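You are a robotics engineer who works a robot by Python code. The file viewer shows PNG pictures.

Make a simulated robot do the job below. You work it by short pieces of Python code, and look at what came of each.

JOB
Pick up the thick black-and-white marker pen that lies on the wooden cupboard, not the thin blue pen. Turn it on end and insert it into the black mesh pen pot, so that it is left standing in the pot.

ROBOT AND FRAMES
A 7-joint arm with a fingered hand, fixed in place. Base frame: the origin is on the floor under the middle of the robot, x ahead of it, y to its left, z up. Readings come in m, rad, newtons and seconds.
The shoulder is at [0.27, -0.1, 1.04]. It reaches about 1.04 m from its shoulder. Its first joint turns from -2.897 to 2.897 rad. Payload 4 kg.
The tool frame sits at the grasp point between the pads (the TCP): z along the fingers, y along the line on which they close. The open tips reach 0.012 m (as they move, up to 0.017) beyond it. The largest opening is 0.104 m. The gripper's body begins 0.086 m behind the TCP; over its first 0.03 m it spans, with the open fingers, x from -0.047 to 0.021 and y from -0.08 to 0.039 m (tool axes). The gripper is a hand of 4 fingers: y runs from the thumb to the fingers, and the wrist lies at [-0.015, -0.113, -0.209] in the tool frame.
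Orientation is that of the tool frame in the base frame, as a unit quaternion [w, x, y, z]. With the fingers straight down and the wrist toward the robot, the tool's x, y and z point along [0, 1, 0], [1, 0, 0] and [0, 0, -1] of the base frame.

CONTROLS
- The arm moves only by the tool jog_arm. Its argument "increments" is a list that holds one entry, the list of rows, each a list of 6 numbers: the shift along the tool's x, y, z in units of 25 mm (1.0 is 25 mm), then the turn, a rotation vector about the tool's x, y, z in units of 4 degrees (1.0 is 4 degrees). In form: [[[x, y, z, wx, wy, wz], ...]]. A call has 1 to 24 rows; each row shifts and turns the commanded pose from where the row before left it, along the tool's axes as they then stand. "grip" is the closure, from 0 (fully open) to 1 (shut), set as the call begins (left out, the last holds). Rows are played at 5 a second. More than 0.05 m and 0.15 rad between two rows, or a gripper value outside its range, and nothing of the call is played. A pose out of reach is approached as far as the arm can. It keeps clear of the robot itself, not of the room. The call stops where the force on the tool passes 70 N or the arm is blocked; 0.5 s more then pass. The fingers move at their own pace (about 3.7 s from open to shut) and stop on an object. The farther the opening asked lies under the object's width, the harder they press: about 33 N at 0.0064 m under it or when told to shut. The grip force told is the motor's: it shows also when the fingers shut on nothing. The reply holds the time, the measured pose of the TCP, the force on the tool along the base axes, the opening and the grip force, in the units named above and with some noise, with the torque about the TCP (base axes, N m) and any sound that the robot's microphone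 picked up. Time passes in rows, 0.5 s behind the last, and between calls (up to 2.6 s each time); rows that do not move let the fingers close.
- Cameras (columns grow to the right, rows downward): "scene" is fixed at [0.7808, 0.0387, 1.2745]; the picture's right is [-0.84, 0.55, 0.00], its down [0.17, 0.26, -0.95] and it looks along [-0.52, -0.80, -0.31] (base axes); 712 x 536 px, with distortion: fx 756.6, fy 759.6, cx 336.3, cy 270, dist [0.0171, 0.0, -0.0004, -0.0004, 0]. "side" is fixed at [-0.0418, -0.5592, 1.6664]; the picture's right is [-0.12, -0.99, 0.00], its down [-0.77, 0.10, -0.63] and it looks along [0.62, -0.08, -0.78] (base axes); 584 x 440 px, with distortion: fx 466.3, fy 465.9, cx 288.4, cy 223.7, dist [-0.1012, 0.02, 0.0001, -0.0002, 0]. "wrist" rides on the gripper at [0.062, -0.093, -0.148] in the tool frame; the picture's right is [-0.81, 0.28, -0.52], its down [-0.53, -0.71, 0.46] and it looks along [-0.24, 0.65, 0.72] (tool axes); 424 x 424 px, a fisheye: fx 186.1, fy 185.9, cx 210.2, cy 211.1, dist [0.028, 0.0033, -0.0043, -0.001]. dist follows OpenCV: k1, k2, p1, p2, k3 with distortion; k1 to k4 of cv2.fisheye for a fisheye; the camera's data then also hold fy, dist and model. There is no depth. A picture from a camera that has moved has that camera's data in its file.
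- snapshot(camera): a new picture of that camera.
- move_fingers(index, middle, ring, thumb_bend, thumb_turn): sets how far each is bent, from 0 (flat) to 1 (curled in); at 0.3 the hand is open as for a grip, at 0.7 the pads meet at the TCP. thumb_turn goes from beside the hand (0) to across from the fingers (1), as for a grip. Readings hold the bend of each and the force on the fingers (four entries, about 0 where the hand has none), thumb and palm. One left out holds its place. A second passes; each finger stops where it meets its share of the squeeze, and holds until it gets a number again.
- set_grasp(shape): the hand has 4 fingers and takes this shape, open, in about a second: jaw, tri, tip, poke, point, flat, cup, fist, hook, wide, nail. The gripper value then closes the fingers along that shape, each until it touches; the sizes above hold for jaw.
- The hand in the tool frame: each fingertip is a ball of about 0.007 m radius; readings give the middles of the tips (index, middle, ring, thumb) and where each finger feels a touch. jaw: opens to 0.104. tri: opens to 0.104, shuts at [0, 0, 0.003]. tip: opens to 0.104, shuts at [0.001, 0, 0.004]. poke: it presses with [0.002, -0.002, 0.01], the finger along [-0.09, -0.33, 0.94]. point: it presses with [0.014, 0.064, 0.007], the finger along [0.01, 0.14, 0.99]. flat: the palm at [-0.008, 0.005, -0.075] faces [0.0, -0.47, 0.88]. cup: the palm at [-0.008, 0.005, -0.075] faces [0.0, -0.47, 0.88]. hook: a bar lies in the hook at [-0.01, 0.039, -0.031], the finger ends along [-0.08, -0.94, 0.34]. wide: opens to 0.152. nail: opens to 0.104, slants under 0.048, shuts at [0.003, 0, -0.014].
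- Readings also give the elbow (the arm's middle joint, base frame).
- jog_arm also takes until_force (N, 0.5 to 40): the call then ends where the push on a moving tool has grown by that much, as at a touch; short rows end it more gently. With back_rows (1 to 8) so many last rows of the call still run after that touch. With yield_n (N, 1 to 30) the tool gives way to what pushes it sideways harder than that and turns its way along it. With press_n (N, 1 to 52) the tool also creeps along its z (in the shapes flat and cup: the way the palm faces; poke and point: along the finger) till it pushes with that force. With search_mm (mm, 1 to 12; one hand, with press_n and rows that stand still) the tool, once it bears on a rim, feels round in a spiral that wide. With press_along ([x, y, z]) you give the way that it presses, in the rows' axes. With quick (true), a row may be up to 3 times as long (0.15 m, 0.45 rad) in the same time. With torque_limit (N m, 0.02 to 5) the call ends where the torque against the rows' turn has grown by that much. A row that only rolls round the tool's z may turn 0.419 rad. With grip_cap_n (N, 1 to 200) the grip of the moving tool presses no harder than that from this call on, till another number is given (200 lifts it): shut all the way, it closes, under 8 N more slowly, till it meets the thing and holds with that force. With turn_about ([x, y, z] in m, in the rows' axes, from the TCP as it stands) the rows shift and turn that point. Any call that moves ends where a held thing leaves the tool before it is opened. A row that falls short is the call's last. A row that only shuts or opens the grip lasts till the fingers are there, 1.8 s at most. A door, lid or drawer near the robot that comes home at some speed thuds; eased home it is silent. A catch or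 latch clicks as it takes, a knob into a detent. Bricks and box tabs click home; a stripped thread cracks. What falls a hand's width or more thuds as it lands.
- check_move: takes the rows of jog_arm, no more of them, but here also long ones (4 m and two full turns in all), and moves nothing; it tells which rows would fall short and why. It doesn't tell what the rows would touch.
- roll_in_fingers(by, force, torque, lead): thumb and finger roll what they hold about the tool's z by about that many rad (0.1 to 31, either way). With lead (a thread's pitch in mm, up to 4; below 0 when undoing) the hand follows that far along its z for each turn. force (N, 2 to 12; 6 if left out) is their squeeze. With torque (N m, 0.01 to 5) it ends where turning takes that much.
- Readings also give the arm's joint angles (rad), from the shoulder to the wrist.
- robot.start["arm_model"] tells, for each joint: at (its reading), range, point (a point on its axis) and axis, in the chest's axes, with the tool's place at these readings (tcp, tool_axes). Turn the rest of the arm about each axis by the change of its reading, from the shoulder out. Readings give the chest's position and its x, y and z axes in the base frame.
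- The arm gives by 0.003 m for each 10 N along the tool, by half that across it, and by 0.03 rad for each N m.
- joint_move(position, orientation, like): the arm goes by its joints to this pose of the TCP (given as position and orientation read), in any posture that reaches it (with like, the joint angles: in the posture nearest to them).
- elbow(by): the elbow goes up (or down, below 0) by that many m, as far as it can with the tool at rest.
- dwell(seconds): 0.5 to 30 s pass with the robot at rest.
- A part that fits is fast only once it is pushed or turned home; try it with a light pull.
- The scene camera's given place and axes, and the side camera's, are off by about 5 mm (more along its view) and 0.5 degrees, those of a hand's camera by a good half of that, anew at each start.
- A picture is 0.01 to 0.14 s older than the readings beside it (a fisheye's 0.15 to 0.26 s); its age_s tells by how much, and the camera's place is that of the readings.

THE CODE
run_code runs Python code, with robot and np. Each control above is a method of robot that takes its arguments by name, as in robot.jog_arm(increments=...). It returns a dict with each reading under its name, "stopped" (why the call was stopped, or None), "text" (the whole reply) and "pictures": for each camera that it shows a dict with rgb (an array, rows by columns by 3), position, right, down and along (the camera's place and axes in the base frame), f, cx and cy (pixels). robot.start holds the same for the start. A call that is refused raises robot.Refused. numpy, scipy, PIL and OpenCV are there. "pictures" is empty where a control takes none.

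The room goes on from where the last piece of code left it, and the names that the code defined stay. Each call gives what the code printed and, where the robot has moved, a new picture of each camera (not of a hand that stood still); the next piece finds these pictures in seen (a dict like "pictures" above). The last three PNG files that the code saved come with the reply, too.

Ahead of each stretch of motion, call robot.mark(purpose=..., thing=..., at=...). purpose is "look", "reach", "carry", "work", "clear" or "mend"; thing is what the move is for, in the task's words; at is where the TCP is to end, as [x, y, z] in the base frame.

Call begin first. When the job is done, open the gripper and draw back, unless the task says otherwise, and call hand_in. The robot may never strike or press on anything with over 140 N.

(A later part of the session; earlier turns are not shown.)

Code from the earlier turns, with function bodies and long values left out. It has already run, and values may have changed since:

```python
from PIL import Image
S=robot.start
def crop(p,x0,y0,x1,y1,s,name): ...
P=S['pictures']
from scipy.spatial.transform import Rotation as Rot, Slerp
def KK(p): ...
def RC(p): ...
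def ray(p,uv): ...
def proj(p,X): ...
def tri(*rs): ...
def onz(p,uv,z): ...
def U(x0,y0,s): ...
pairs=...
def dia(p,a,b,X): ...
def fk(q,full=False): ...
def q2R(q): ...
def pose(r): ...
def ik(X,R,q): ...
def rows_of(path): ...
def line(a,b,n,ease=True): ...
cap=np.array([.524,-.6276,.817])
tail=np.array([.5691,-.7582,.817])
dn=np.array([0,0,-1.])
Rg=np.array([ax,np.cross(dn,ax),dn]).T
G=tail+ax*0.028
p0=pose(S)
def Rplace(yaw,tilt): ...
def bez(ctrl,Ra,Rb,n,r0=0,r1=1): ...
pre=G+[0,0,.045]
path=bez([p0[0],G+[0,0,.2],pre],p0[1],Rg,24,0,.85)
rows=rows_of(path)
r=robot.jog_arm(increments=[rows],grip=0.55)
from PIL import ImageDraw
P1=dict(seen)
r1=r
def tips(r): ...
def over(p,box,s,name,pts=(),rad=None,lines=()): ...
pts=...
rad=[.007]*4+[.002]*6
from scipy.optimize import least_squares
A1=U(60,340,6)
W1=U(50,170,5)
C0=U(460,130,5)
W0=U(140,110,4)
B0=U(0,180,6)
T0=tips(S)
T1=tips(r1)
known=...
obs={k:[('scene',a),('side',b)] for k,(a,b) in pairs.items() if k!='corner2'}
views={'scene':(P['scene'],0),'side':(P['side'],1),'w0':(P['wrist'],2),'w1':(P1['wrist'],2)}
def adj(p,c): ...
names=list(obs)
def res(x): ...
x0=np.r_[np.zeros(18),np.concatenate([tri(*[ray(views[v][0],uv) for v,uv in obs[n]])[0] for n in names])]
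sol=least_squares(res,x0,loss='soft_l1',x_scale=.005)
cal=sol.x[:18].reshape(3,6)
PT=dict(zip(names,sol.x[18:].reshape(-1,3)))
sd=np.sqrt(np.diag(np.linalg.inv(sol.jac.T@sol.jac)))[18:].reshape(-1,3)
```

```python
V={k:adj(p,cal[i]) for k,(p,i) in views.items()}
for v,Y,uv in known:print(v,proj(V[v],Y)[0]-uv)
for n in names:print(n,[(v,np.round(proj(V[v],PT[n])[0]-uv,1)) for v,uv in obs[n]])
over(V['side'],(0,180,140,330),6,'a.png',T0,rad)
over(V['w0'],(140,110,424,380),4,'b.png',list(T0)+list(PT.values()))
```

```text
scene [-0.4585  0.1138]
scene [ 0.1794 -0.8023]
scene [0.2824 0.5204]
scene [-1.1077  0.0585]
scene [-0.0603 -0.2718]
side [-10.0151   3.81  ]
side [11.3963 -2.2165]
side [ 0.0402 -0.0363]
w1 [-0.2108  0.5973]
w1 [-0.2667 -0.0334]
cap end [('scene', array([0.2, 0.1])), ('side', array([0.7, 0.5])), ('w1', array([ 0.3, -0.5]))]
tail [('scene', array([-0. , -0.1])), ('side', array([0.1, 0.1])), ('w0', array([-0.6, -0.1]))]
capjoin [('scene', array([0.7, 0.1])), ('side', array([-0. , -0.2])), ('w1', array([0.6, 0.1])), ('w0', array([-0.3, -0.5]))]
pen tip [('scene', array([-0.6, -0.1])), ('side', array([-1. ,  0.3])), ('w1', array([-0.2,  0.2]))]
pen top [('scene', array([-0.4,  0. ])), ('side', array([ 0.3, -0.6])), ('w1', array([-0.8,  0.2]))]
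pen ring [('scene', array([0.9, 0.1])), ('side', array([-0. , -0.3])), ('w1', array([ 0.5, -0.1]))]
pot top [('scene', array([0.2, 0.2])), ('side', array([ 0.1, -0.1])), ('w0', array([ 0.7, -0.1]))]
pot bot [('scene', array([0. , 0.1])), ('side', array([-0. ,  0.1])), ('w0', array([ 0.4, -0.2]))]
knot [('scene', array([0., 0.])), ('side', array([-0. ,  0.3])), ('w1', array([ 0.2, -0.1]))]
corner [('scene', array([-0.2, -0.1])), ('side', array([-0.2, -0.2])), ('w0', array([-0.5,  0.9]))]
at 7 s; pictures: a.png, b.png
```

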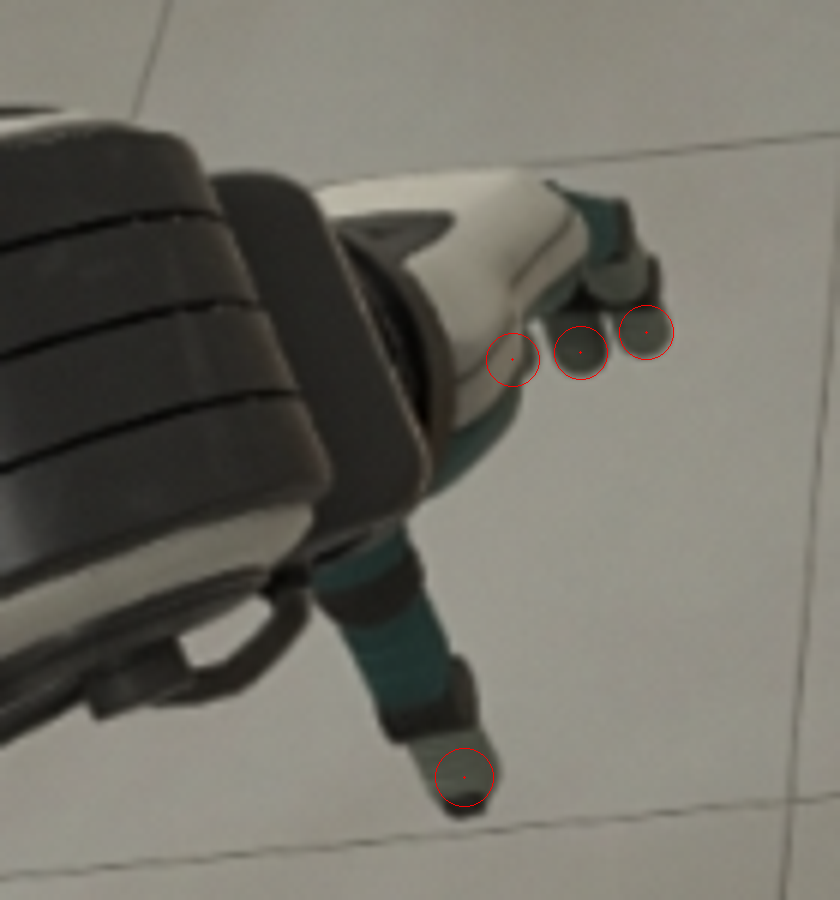

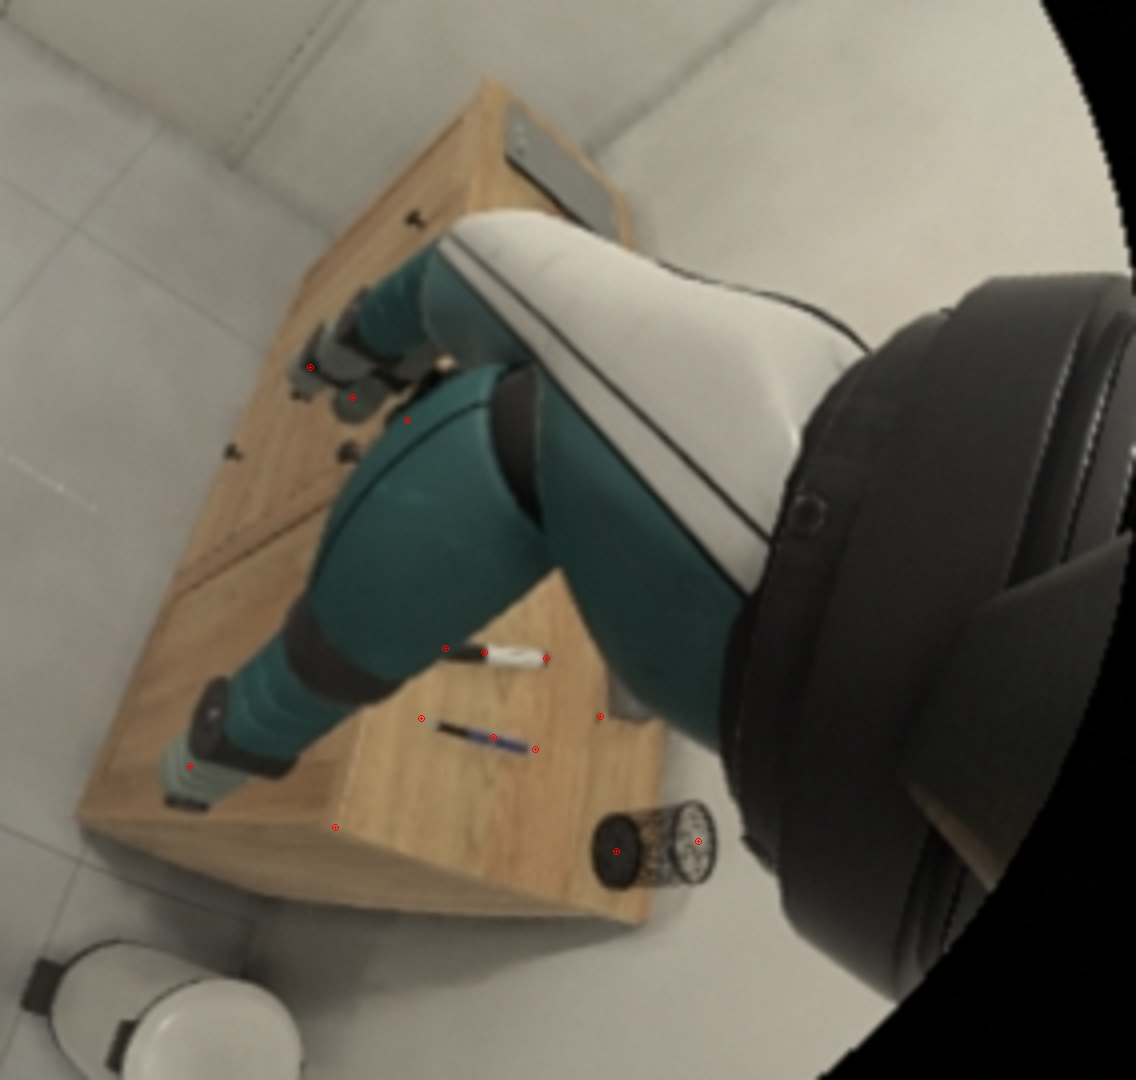

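```python
known[5]=('side',T0[0],B0(641,330));known[6]=('side',T0[1],B0(578,346))
sol=least_squares(res,sol.x,loss='soft_l1',x_scale=.005); cal=sol.x[:18].reshape(3,6);PT=dict(zip(names,sol.x[18:].reshape(-1,3)))
for n in names:print(n,PT[n])
cap,tail=PT['cap end'].copy(),PT['tail'].copy()
ax=cap-tail;ax[2]=0;Lm=np.linalg.norm(ax);ax/=Lm
Rg=np.array([ax,np.cross(dn,ax),dn]).T
G=tail+ax*0.023;G[2]=0.811
pc=pose(r)
path=bez([pc[0],G+[0,0,.03],G+[0,0,.006]],pc[1],Rg,10)+[(G+[0,0,.006-.001*i],Rg) for i in range(1,9)]
rows=rows_of(path)
robot.mark(purpose='reach',thing='black-and-white marker pen',at=G.tolist())
r=robot.jog_arm(increments=[rows],until_force=2.5); print(r['text']); print(G,Lm)
```

```text
cap end [ 0.5268 -0.635   0.8094]
tail [ 0.5733 -0.7655  0.8071]
capjoin [ 0.5431 -0.6812  0.8088]
pen tip [ 0.4594 -0.6283  0.8043]
pen top [ 0.4795 -0.7694  0.8039]
pen ring [ 0.4714 -0.711   0.8061]
pot top [ 0.4146 -0.9165  0.8965]
pot bot [ 0.4147 -0.9182  0.7997]
knot [ 0.5482 -0.8684  0.7999]
corner [ 0.3508 -0.5794  0.7959]
t: 11.1
position: [0.5662, -0.7459, 0.8123]
orientation: [-0.001, 0.577, 0.817, 0.0]
ft_force: [0.2, -0.4, -0.1]
moment: [0.03, -0.02, 0.01]
width: 0.0466
grip_force: 0.2
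shape: tri
bend: [0.52, 0.52, 0.95, 0.52, 1.0]
finger forces: [0.4, 0.1, 0.1, 0.0, 0.0, 0.0]
fingertips: [[0.0069, 0.0302, 0.0047], [-0.0095, 0.0307, 0.003], [-0.0248, -0.0066, -0.0542], [0.0006, -0.031, 0.0026]]
touch: [[0.0113, 0.0321, 0.0114], -, -, -]
joint angles: [-1.435, -1.253, -2.231, 1.121, -0.244, 1.012, -1.503]
elbow: [0.246, -0.5102, 1.1482]
joints allow a turn about the tool's z of: [0.873, -0.873]
chest position: [0.2711, -0.003, 1.0391]
chest axes: [[1.0, 0.0, -0.0013], [0.0, 1.0, 0.0027], [0.0013, -0.0027, 1.0]]
stopped in row 17: the force on the tool changed by as much as was asked; the commanded pose now lies on the row's line, as far along as the tool got
[ 0.5656 -0.7439  0.811 ] 0.13861096816788568
at 11 s; pictures: scene, wrist, side
```

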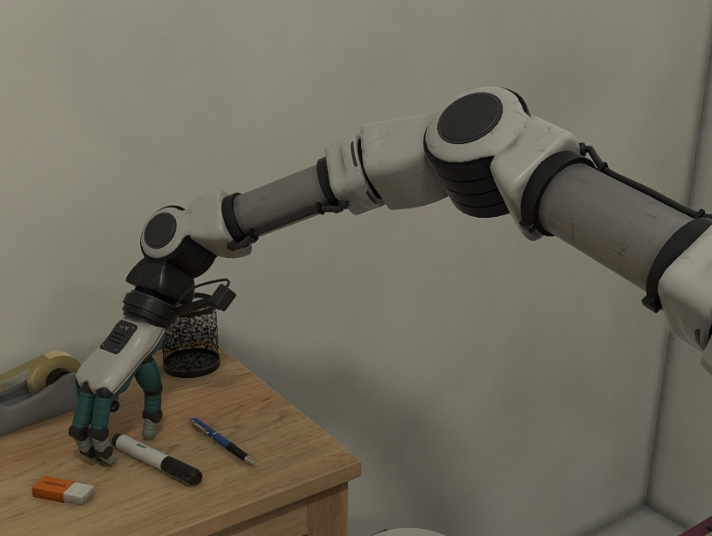

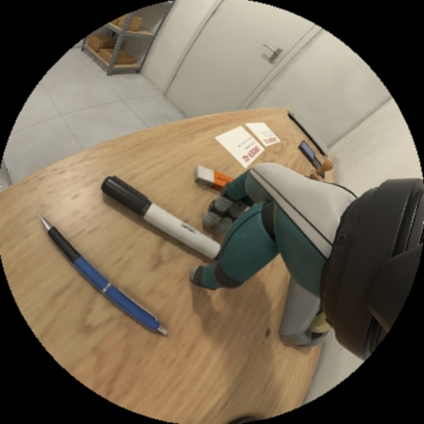

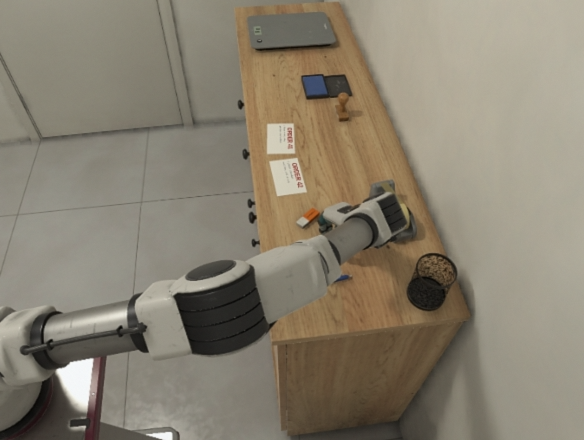

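```python
P2=dict(seen); r2=r
robot.mark(purpose='reach',thing='black-and-white marker pen',at=list(map(float,r['position'])))
r=robot.jog_arm(increments=[[[0,0,-0.02,0,0,0]]+[[0]*6]*7],grip=1.0,grip_cap_n=14); print(r['text'])
s1=robot.snapshot(camera='scene')['pictures']['scene']; w1=robot.snapshot(camera='wrist')['pictures']['wrist']
over(adj(s1,cal[0]),(60,380,230,500),7,'a.png',list(tips(r))+[cap,tail])
over(adj(w1,cal[2]),(80,150,280,320),5,'b.png',list(tips(r))+[cap,tail])
```

```text
t: 14.5
position: [0.5667, -0.7455, 0.8124]
orientation: [-0.001, 0.577, 0.817, 0.0]
ft_force: [-0.4, 0.0, 1.1]
mean force: [0.12, 0.12, 0.55]
moment: [0.01, -0.03, 0.0]
width: 0.0116
grip_force: 14.2
shape: tri
bend: [0.67, 0.67, 1.0, 0.64, 1.0]
finger forces: [7.9, 6.0, 0.0, 0.0, 13.5, 0.1]
fingertips: [[0.0087, 0.0099, 0.0032], [-0.008, 0.0105, 0.0028], [-0.0249, -0.0053, -0.0647], [0.0002, -0.0158, 0.0024]]
touch: [[0.0084, 0.0064, 0.004], [-0.0078, 0.0065, 0.0029], -, [0.001, -0.0111, 0.003]]
joint angles: [-1.435, -1.253, -2.231, 1.121, -0.244, 1.012, -1.501]
elbow: [0.246, -0.5102, 1.1482]
joints allow a turn about the tool's z of: [0.873, -0.873]
chest position: [0.2711, -0.0031, 1.0391]
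chest axes: [[1.0, 0.0, -0.0013], [0.0, 1.0, 0.0027], [0.0013, -0.0027, 1.0]]
at 15 s; pictures: scene, wrist, side, a.png, b.png
```

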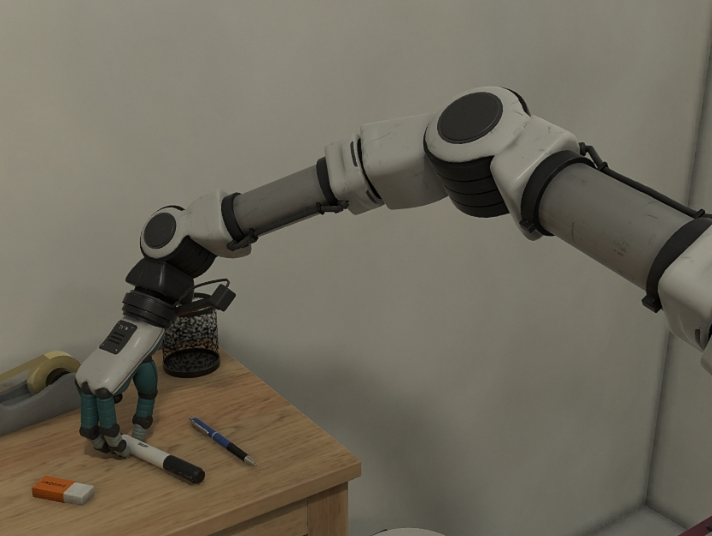

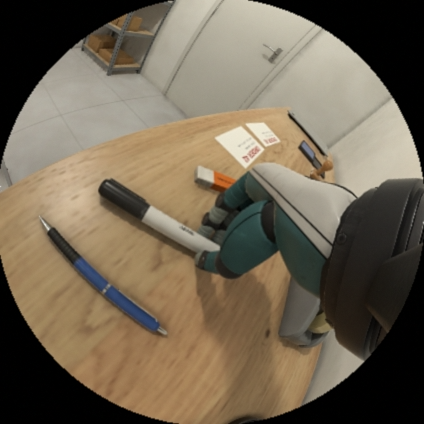

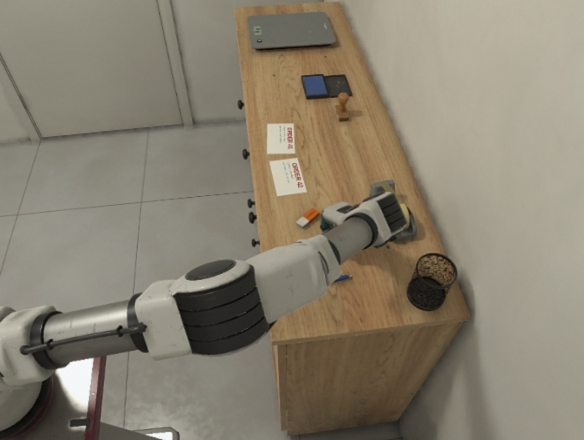

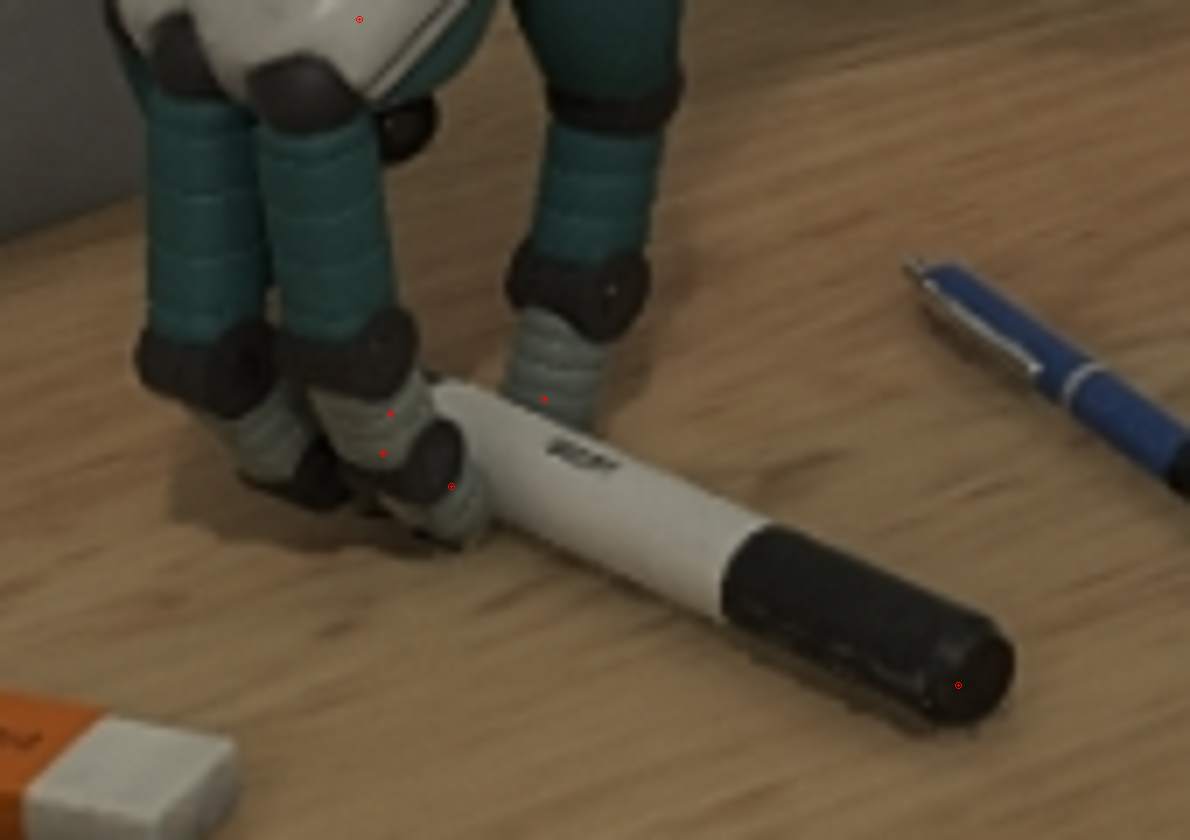

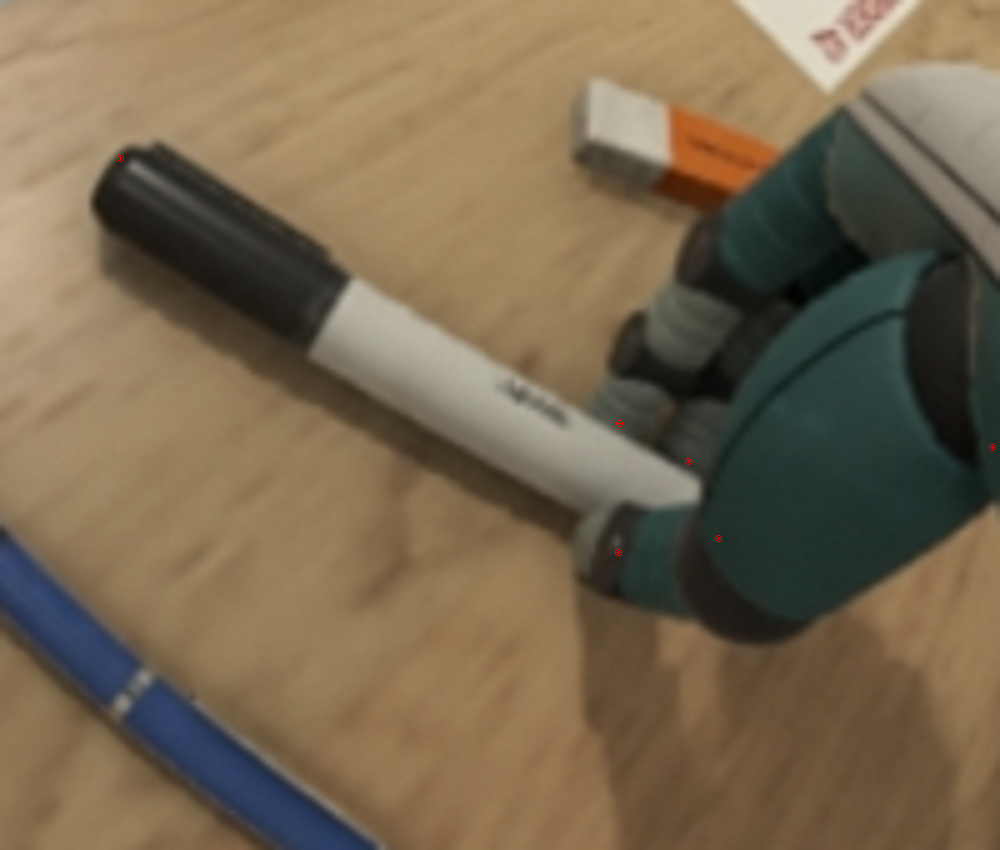

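```python
V={k:adj(p,cal[i]) for k,(p,i) in views.items()}
def circ(c,rr,z): 
    t=np.linspace(0,2*np.pi,60); return np.c_[c[0]+rr*np.cos(t),c[1]+rr*np.sin(t),np.full(60,z)]
pot=np.array([.4146,-.9165]); zt=0.801; zr=0.8975
over(V['scene'],(130,275,260,395),8,'a.png',lines=[circ(pot,.0405,zr),circ(pot,.0405,.799)])
over(V['side'],(390,240,480,325),10,'b.png',lines=[circ(pot,.0405,zr),circ(pot,.0405,.799)])
endT=np.array([.118,-.005,.003])
Rp=Rplace(np.radians(-12),np.radians(11))@Rot.from_rotvec([0,0,np.radians(4)]).as_matrix()
print(Rp)
E=np.r_[pot,zr+0.03]; H=E-Rp@endT
pc=pose(r)
path=bez([pc[0],pc[0]+[0,0,.2],H+[.05,.06,.02],H],pc[1],Rp,24,.08,.97)
rows=rows_of(path); print(np.linalg.norm(np.array(rows)[:,:3],axis=1).max()*.025,np.linalg.norm(np.array(rows)[:,3:],axis=1).max()*np.radians(4))
for p,R in path: 
    e=p+R@endT; print(p,'end',e,round(np.linalg.norm(e[:2]-pot),3),'cam',p+R@[.062,-.093,-.148])
print(robot.check_move(increments=[rows])['text'])
```

```text
[[ 0.1078  0.973  -0.2041]
 [ 0.1717 -0.2204 -0.9602]
 [-0.9792  0.0685 -0.1908]]
0.02430453263097221 0.10453516438364523
[ 0.5667 -0.7455  0.8124] end [ 0.5225 -0.636   0.8096] 0.301 cam [ 0.4586 -0.7183  0.9606]
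[ 0.5667 -0.7455  0.8144] end [ 0.5225 -0.636   0.8116] 0.301 cam [ 0.4586 -0.7183  0.9626]
[ 0.5666 -0.7456  0.8201] end [ 0.5225 -0.636   0.8173] 0.3 cam [ 0.4585 -0.7184  0.9683]
[ 0.5664 -0.7458  0.8292] end [ 0.5223 -0.6363  0.8263] 0.3 cam [ 0.4583 -0.7187  0.9774]
[ 0.5659 -0.7464  0.8413] end [ 0.5217 -0.6369  0.8385] 0.299 cam [ 0.4578 -0.7193  0.9895]
[ 0.5648 -0.7477  0.856 ] end [ 0.5227 -0.6377  0.8475] 0.299 cam [ 0.4565 -0.7111  1.0021]
[ 0.563  -0.7499  0.873 ] end [ 0.5238 -0.6397  0.8565] 0.298 cam [ 0.4548 -0.7006  1.0153]
[ 0.5601 -0.7534  0.8917] end [ 0.5242 -0.6437  0.8664] 0.294 cam [ 0.4524 -0.6902  1.0288]
[ 0.5558 -0.7584  0.9115] end [ 0.5236 -0.6501  0.8769] 0.288 cam [ 0.4492 -0.6806  1.0418]
[ 0.5501 -0.7652  0.932 ] end [ 0.5218 -0.6595  0.8874] 0.278 cam [ 0.4451 -0.6726  1.0537]
[ 0.5427 -0.774   0.9522] end [ 0.5184 -0.672   0.8977] 0.266 cam [ 0.4401 -0.6669  1.0636]
[ 0.5335 -0.7848  0.9715] end [ 0.5134 -0.6877  0.9072] 0.249 cam [ 0.434 -0.664  1.071]
[ 0.5229 -0.7975  0.9893] end [ 0.5069 -0.7065  0.9157] 0.229 cam [ 0.427  -0.664   1.0754]
[ 0.5109 -0.8117  1.005 ] end [ 0.4988 -0.7278  0.9227] 0.207 cam [ 0.4193 -0.6671  1.0765]
[ 0.498  -0.8269  1.0183] end [ 0.4897 -0.751   0.9281] 0.182 cam [ 0.4111 -0.6731  1.0746]
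[ 0.4847 -0.8428  1.0289] end [ 0.4797 -0.7754  0.932 ] 0.155 cam [ 0.4028 -0.6814  1.0697]
[ 0.4713 -0.8587  1.037 ] end [ 0.4693 -0.8     0.9345] 0.129 cam [ 0.3946 -0.6917  1.0624]
[ 0.4584 -0.8741  1.0427] end [ 0.459  -0.8243  0.9356] 0.102 cam [ 0.3867 -0.7033  1.0532]
[ 0.4462 -0.8886  1.0462] end [ 0.449  -0.8472  0.9355] 0.077 cam [ 0.3795 -0.7156  1.0429]
[ 0.4352 -0.9017  1.0478] end [ 0.4397 -0.8681  0.9346] 0.054 cam [ 0.373  -0.7277  1.032 ]
[ 0.4257 -0.9131  1.0479] end [ 0.4315 -0.8864  0.9329] 0.035 cam [ 0.3674 -0.739   1.0214]
[ 0.4179 -0.9223  1.047 ] end [ 0.4248 -0.9014  0.9309] 0.018 cam [ 0.3629 -0.7487  1.0117]
[ 0.4122 -0.9292  1.0456] end [ 0.4194 -0.9107  0.9291] 0.007 cam [ 0.3586 -0.756   1.0068]
[ 0.4086 -0.9335  1.0444] end [ 0.4158 -0.915   0.928 ] 0.002 cam [ 0.355  -0.7603  1.0056]
[ 0.4074 -0.935   1.044 ] end [ 0.4146 -0.9165  0.9275] 0.0 cam [ 0.3538 -0.7617  1.0051]
every row is in reach
fingertips at the last pose, as now bent (base frame): [[0.416, -0.938, 1.035], [0.416, -0.94, 1.052], [0.412, -0.874, 1.08], [0.39, -0.933, 1.042]]
at 15 s; pictures: scene, wrist, side, a.png, b.png
```

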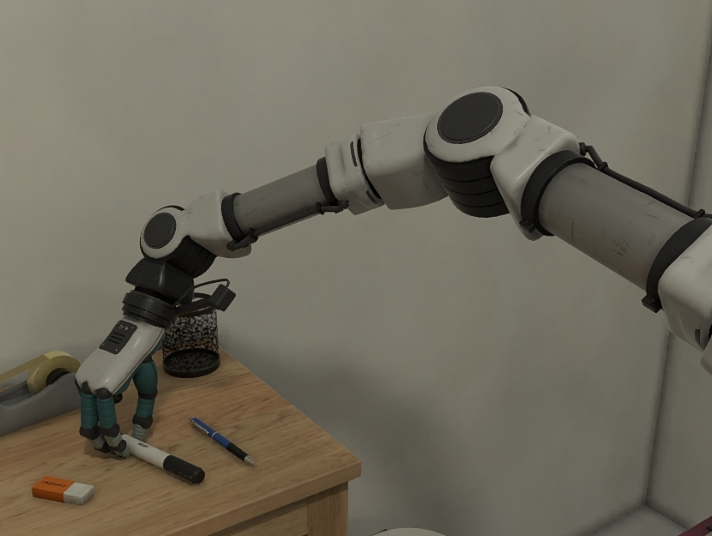

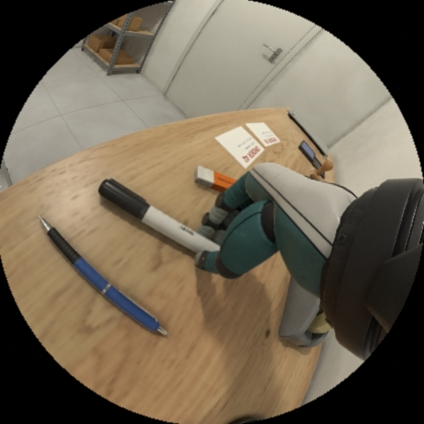

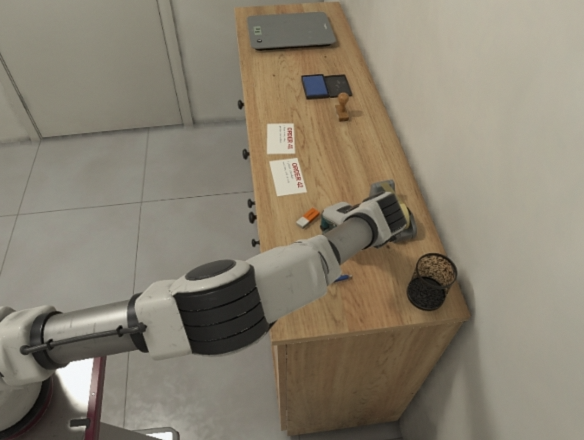

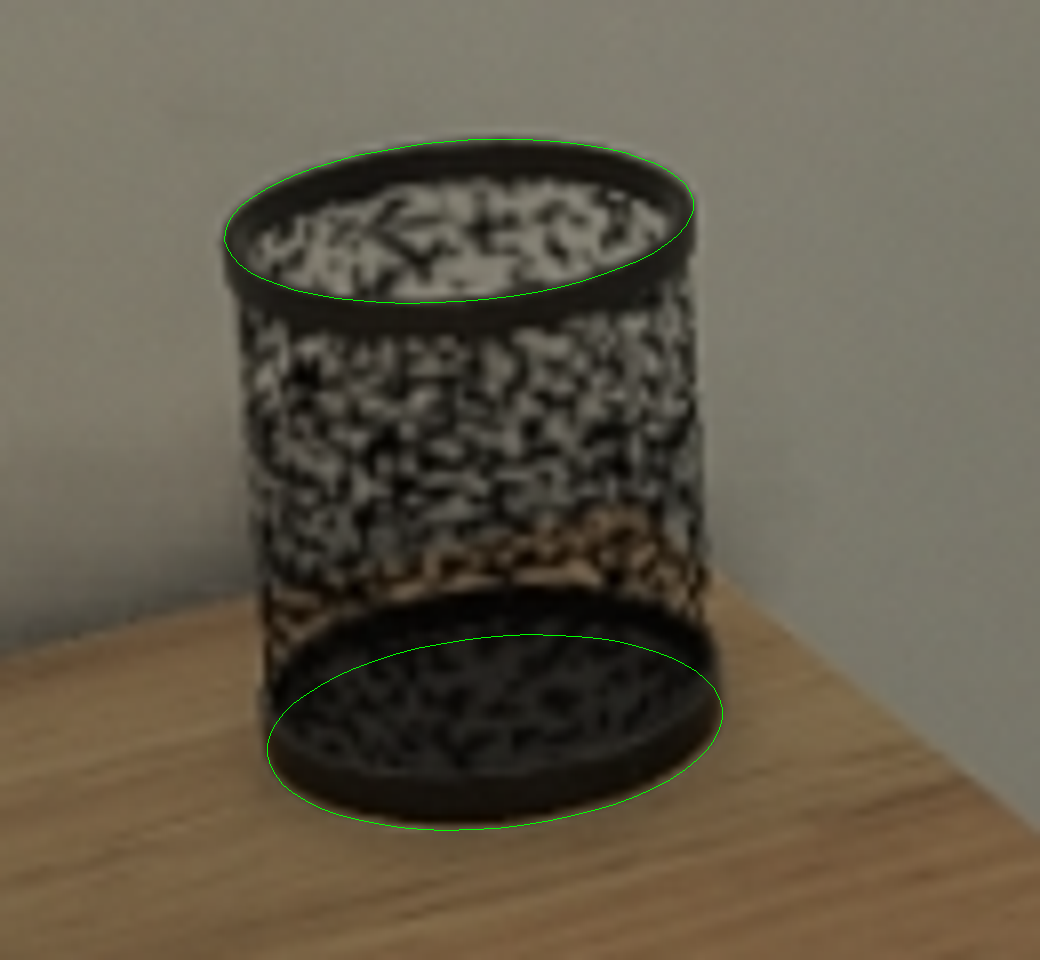

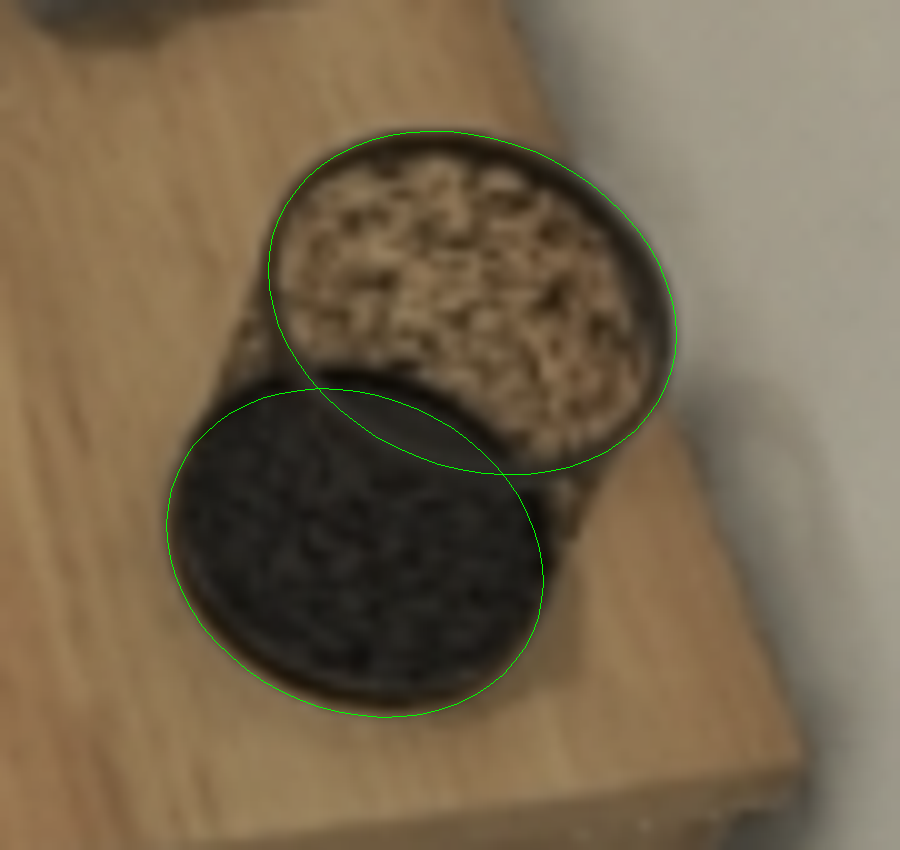

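```python
robot.mark(purpose='carry',thing='black-and-white marker pen',at=H.tolist())
r=robot.jog_arm(increments=[rows]); print(r['text']); print(H)
def look(r,boxs=(130,150,290,390),boxw=(30,100,280,340),boxd=(370,200,540,330)):
    p,R=pose(r); e=p+R@endT
    global LP
    LP={k:adj(robot.snapshot(camera=k)['pictures'][k],cal[i]) for i,k in enumerate(['scene','side','wrist'])}
    for k,b,s,n in (('scene',boxs,5,'a.png'),('wrist',boxw,4,'b.png'),('side',boxd,6,'c.png')):
        over(LP[k],b,s,n,list(tips(r))+[e],lines=[circ(pot,.0405,zr)])
look(r)
```

```text
t: 17.5
position: [0.5125, -0.8079, 1.0018]
orientation: [0.236, 0.642, 0.678, -0.268]
ft_force: [-0.1, -0.4, 0.2]
moment: [-0.01, -0.02, 0.01]
width: 0.0
grip_force: 4.3
shape: tri
bend: [0.7, 0.71, 0.95, 0.7, 1.0]
finger forces: [0.0, 0.0, 0.0, 0.0, 0.1, 0.1]
fingertips: [[0.0085, 0.0044, 0.0044], [-0.0092, 0.0034, 0.0031], [-0.0252, -0.0069, -0.0555], [-0.0005, -0.0078, 0.003]]
joint angles: [-1.197, -0.792, -2.204, 1.618, -0.374, 0.223, -1.408]
elbow: [0.1853, -0.4075, 1.3194]
joints allow a turn about the tool's z of: [6.283, -2.618]
chest position: [0.271, -0.0027, 1.0391]
chest axes: [[1.0, 0.0001, -0.0013], [-0.0001, 1.0, 0.0024], [0.0013, -0.0024, 1.0]]
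heard: thud
stopped in row 13: the held thing left the tool; the commanded pose is now the measured one
[ 0.4074 -0.935   1.044 ]
at 17 s; pictures: scene, wrist, side, a.png, b.png, c.png
```

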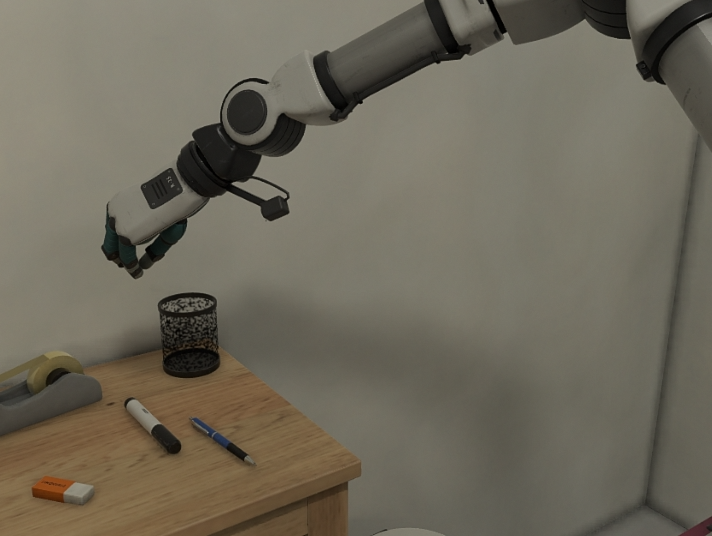

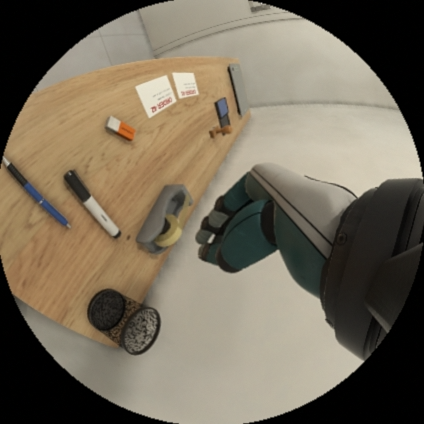

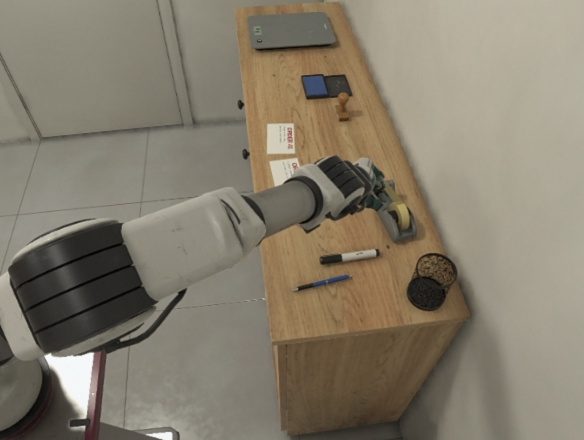

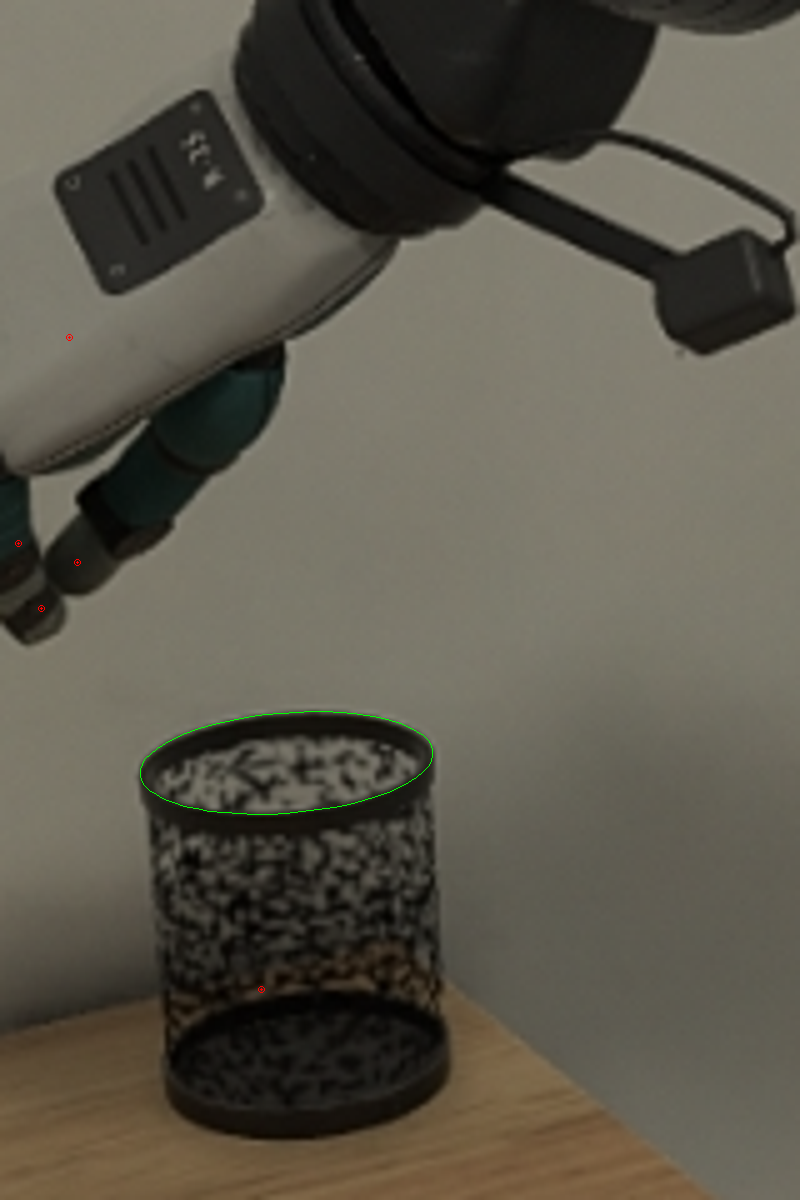

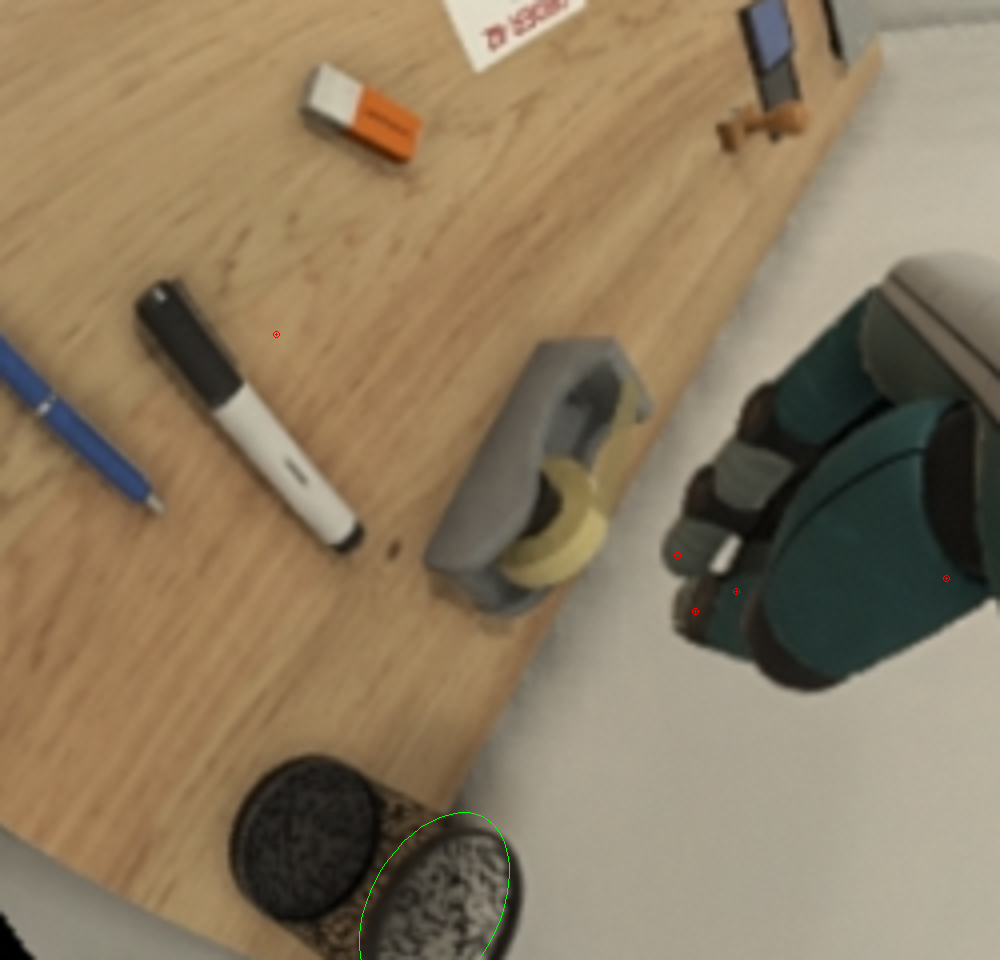

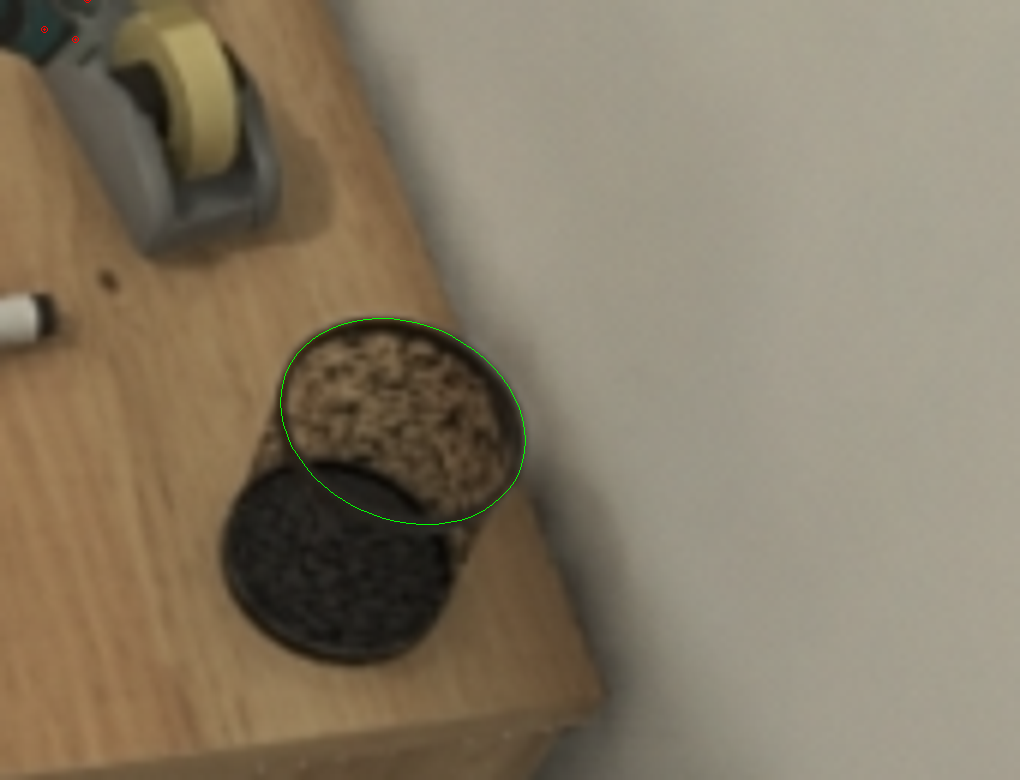

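```python
P3=dict(LP); r3=r
crop(P3['scene'],100,380,270,480,7,'a.png')
crop(P3['side'],280,225,430,305,8,'b.png')
crop(P3['wrist'],0,140,200,280,6,'c.png')
for k in ('scene','side'):
    print(k,[ (n,np.round(proj(P3[k],PT[n])[0],1)) for n in ('pen tip','pen top')])
```

```text
scene [('pen tip', array([255.7, 465. ])), ('pen top', array([189.2, 417.4]))]
side [('pen tip', array([289.3, 290.3])), ('pen top', array([352.2, 275.4]))]
at 17 s; pictures: a.png, b.png, c.png
```

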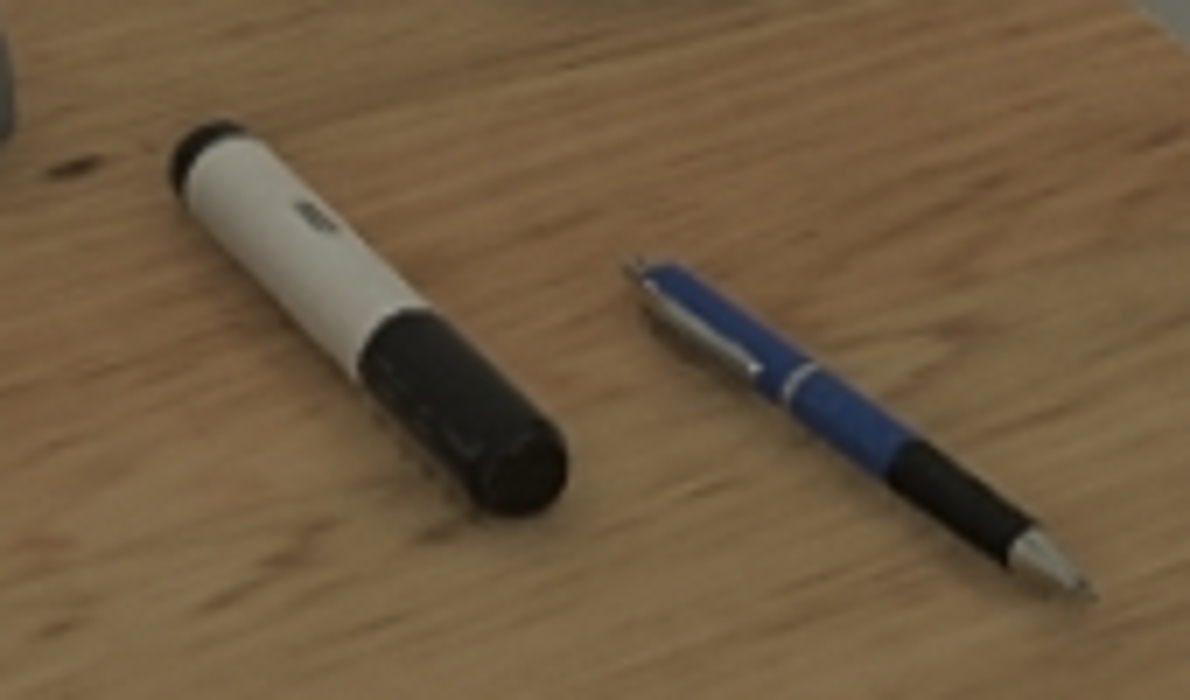

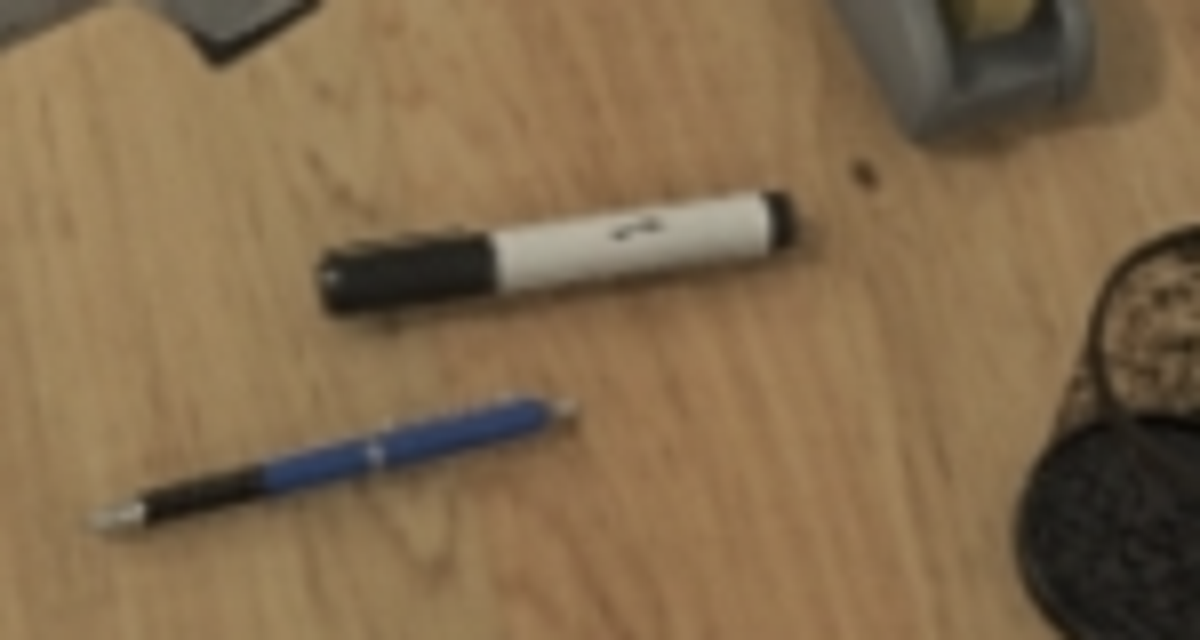

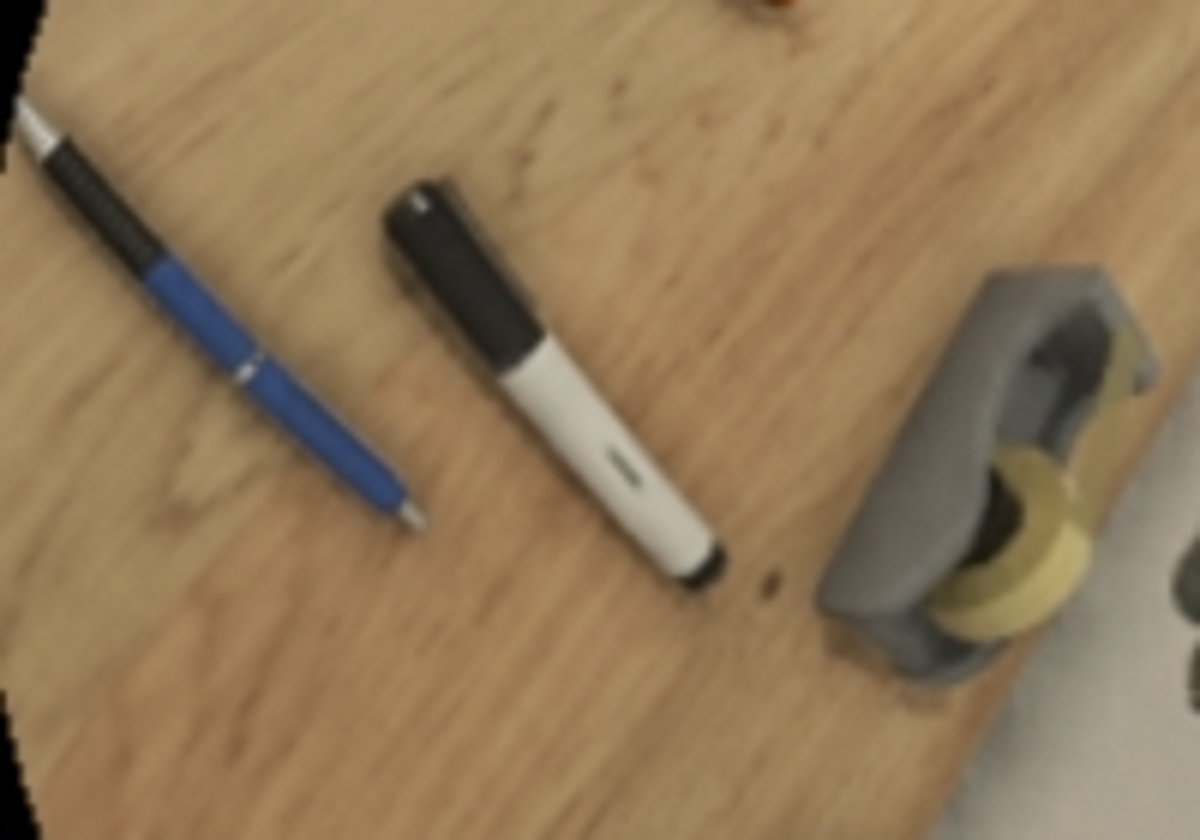

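```python
A3=U(100,380,7);B3=U(280,225,8)
cap,e1=tri(ray(P3['scene'],A3(527,476)),ray(P3['side'],B3(320,283)))
tail,e2=tri(ray(P3['scene'],A3(213,162)),ray(P3['side'],B3(793,219)))
cj,e3=tri(ray(P3['scene'],A3(408,358)),ray(P3['side'],B3(493,263)))
print(cap,tail,cj,e1,e2,e3)
print('tape',onz(P3['side'],B3(925,142),.80),onz(P3['side'],B3(1085,100),.80))
ax=cap-tail;ax[2]=0;Lm=np.linalg.norm(ax);ax/=Lm
Rg=np.array([ax,np.cross(dn,ax),dn]).T
G=tail+ax*0.032;G[2]=0.80
print(G,ax,Lm)
pc=pose(r)
path=bez([pc[0],G+[0,0,.1],G+[0,0,.022]],pc[1],Rg,14,0,.85)
rows=rows_of(path); print(np.linalg.norm(np.array(rows)[:,:3],axis=1).max()*.025,np.linalg.norm(np.array(rows)[:,3:],axis=1).max()*np.radians(4))
assert abs(Lm-.139)<.006 and abs(G[0]-.53)<.02
robot.mark(purpose='mend',thing='black-and-white marker pen',at=G.tolist())
r=robot.set_grasp(shape='nail'); print(r['text'])
r=robot.jog_arm(increments=[rows],grip=0.70); print(r['text'])
look(r,(70,330,230,470),(80,150,300,330))
```

```text
[ 0.5242 -0.7041  0.8099] [ 0.5305 -0.841   0.8077] [ 0.526  -0.7535  0.8082] [0.0004, 0.0004] [0.0002, 0.0002] [0.0003, 0.0003]
tape [ 0.5576 -0.8887  0.8   ] [ 0.5665 -0.9399  0.8   ]
[ 0.529 -0.809  0.8  ] [-0.0461  0.9989  0.    ] 0.1370615797400237
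0.01923412429717162 0.09146713339652089
t: 18.4
position: [0.5125, -0.8078, 1.0015]
orientation: [0.235, 0.642, 0.679, -0.269]
ft_force: [-0.3, -0.5, 0.1]
moment: [0.0, 0.0, -0.04]
width: 0.0948
grip_force: 0.0
shape: nail
bend: [0.33, 0.92, 0.95, 0.34, 0.98]
finger forces: [0.1, 0.0, 0.1, 0.0, 0.0, 0.1]
fingertips: [[0.0009, 0.0523, 0.0037], [-0.0089, -0.0051, -0.0456], [-0.0248, -0.0068, -0.0557], [-0.0005, -0.0558, 0.0015]]
joint angles: [-1.199, -0.792, -2.206, 1.618, -0.374, 0.223, -1.408]
elbow: [0.1853, -0.4075, 1.3194]
chest position: [0.271, -0.0027, 1.0391]
chest axes: [[1.0, 0.0, -0.0013], [0.0, 1.0, 0.0024], [0.0013, -0.0024, 1.0]]
t: 21.7
position: [0.5296, -0.8091, 0.8222]
orientation: [-0.001, 0.691, 0.723, -0.002]
ft_force: [0.4, 0.4, -0.9]
moment: [0.0, 0.03, 0.02]
width: 0.0318
grip_force: 0.0
shape: nail
bend: [0.7, 0.93, 0.95, 0.5, 1.0]
finger forces: [0.1, 0.0, 0.0, 0.1, 0.0, 0.1]
fingertips: [[0.002, 0.0223, -0.0137], [-0.0086, -0.0041, -0.0481], [-0.0248, -0.0068, -0.0557], [0.0018, -0.0234, -0.0154]]
joint angles: [-1.414, -1.265, -2.26, 1.0, -0.234, 0.951, -1.337]
elbow: [0.2377, -0.5104, 1.1429]
joints allow a turn about the tool's z of: [0.698, -0.524]
chest position: [0.2711, -0.0031, 1.0391]
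chest axes: [[1.0, 0.0, -0.0013], [0.0, 1.0, 0.0028], [0.0013, -0.0028, 1.0]]
at 22 s; pictures: scene, wrist, side, a.png, b.png, c.png
```

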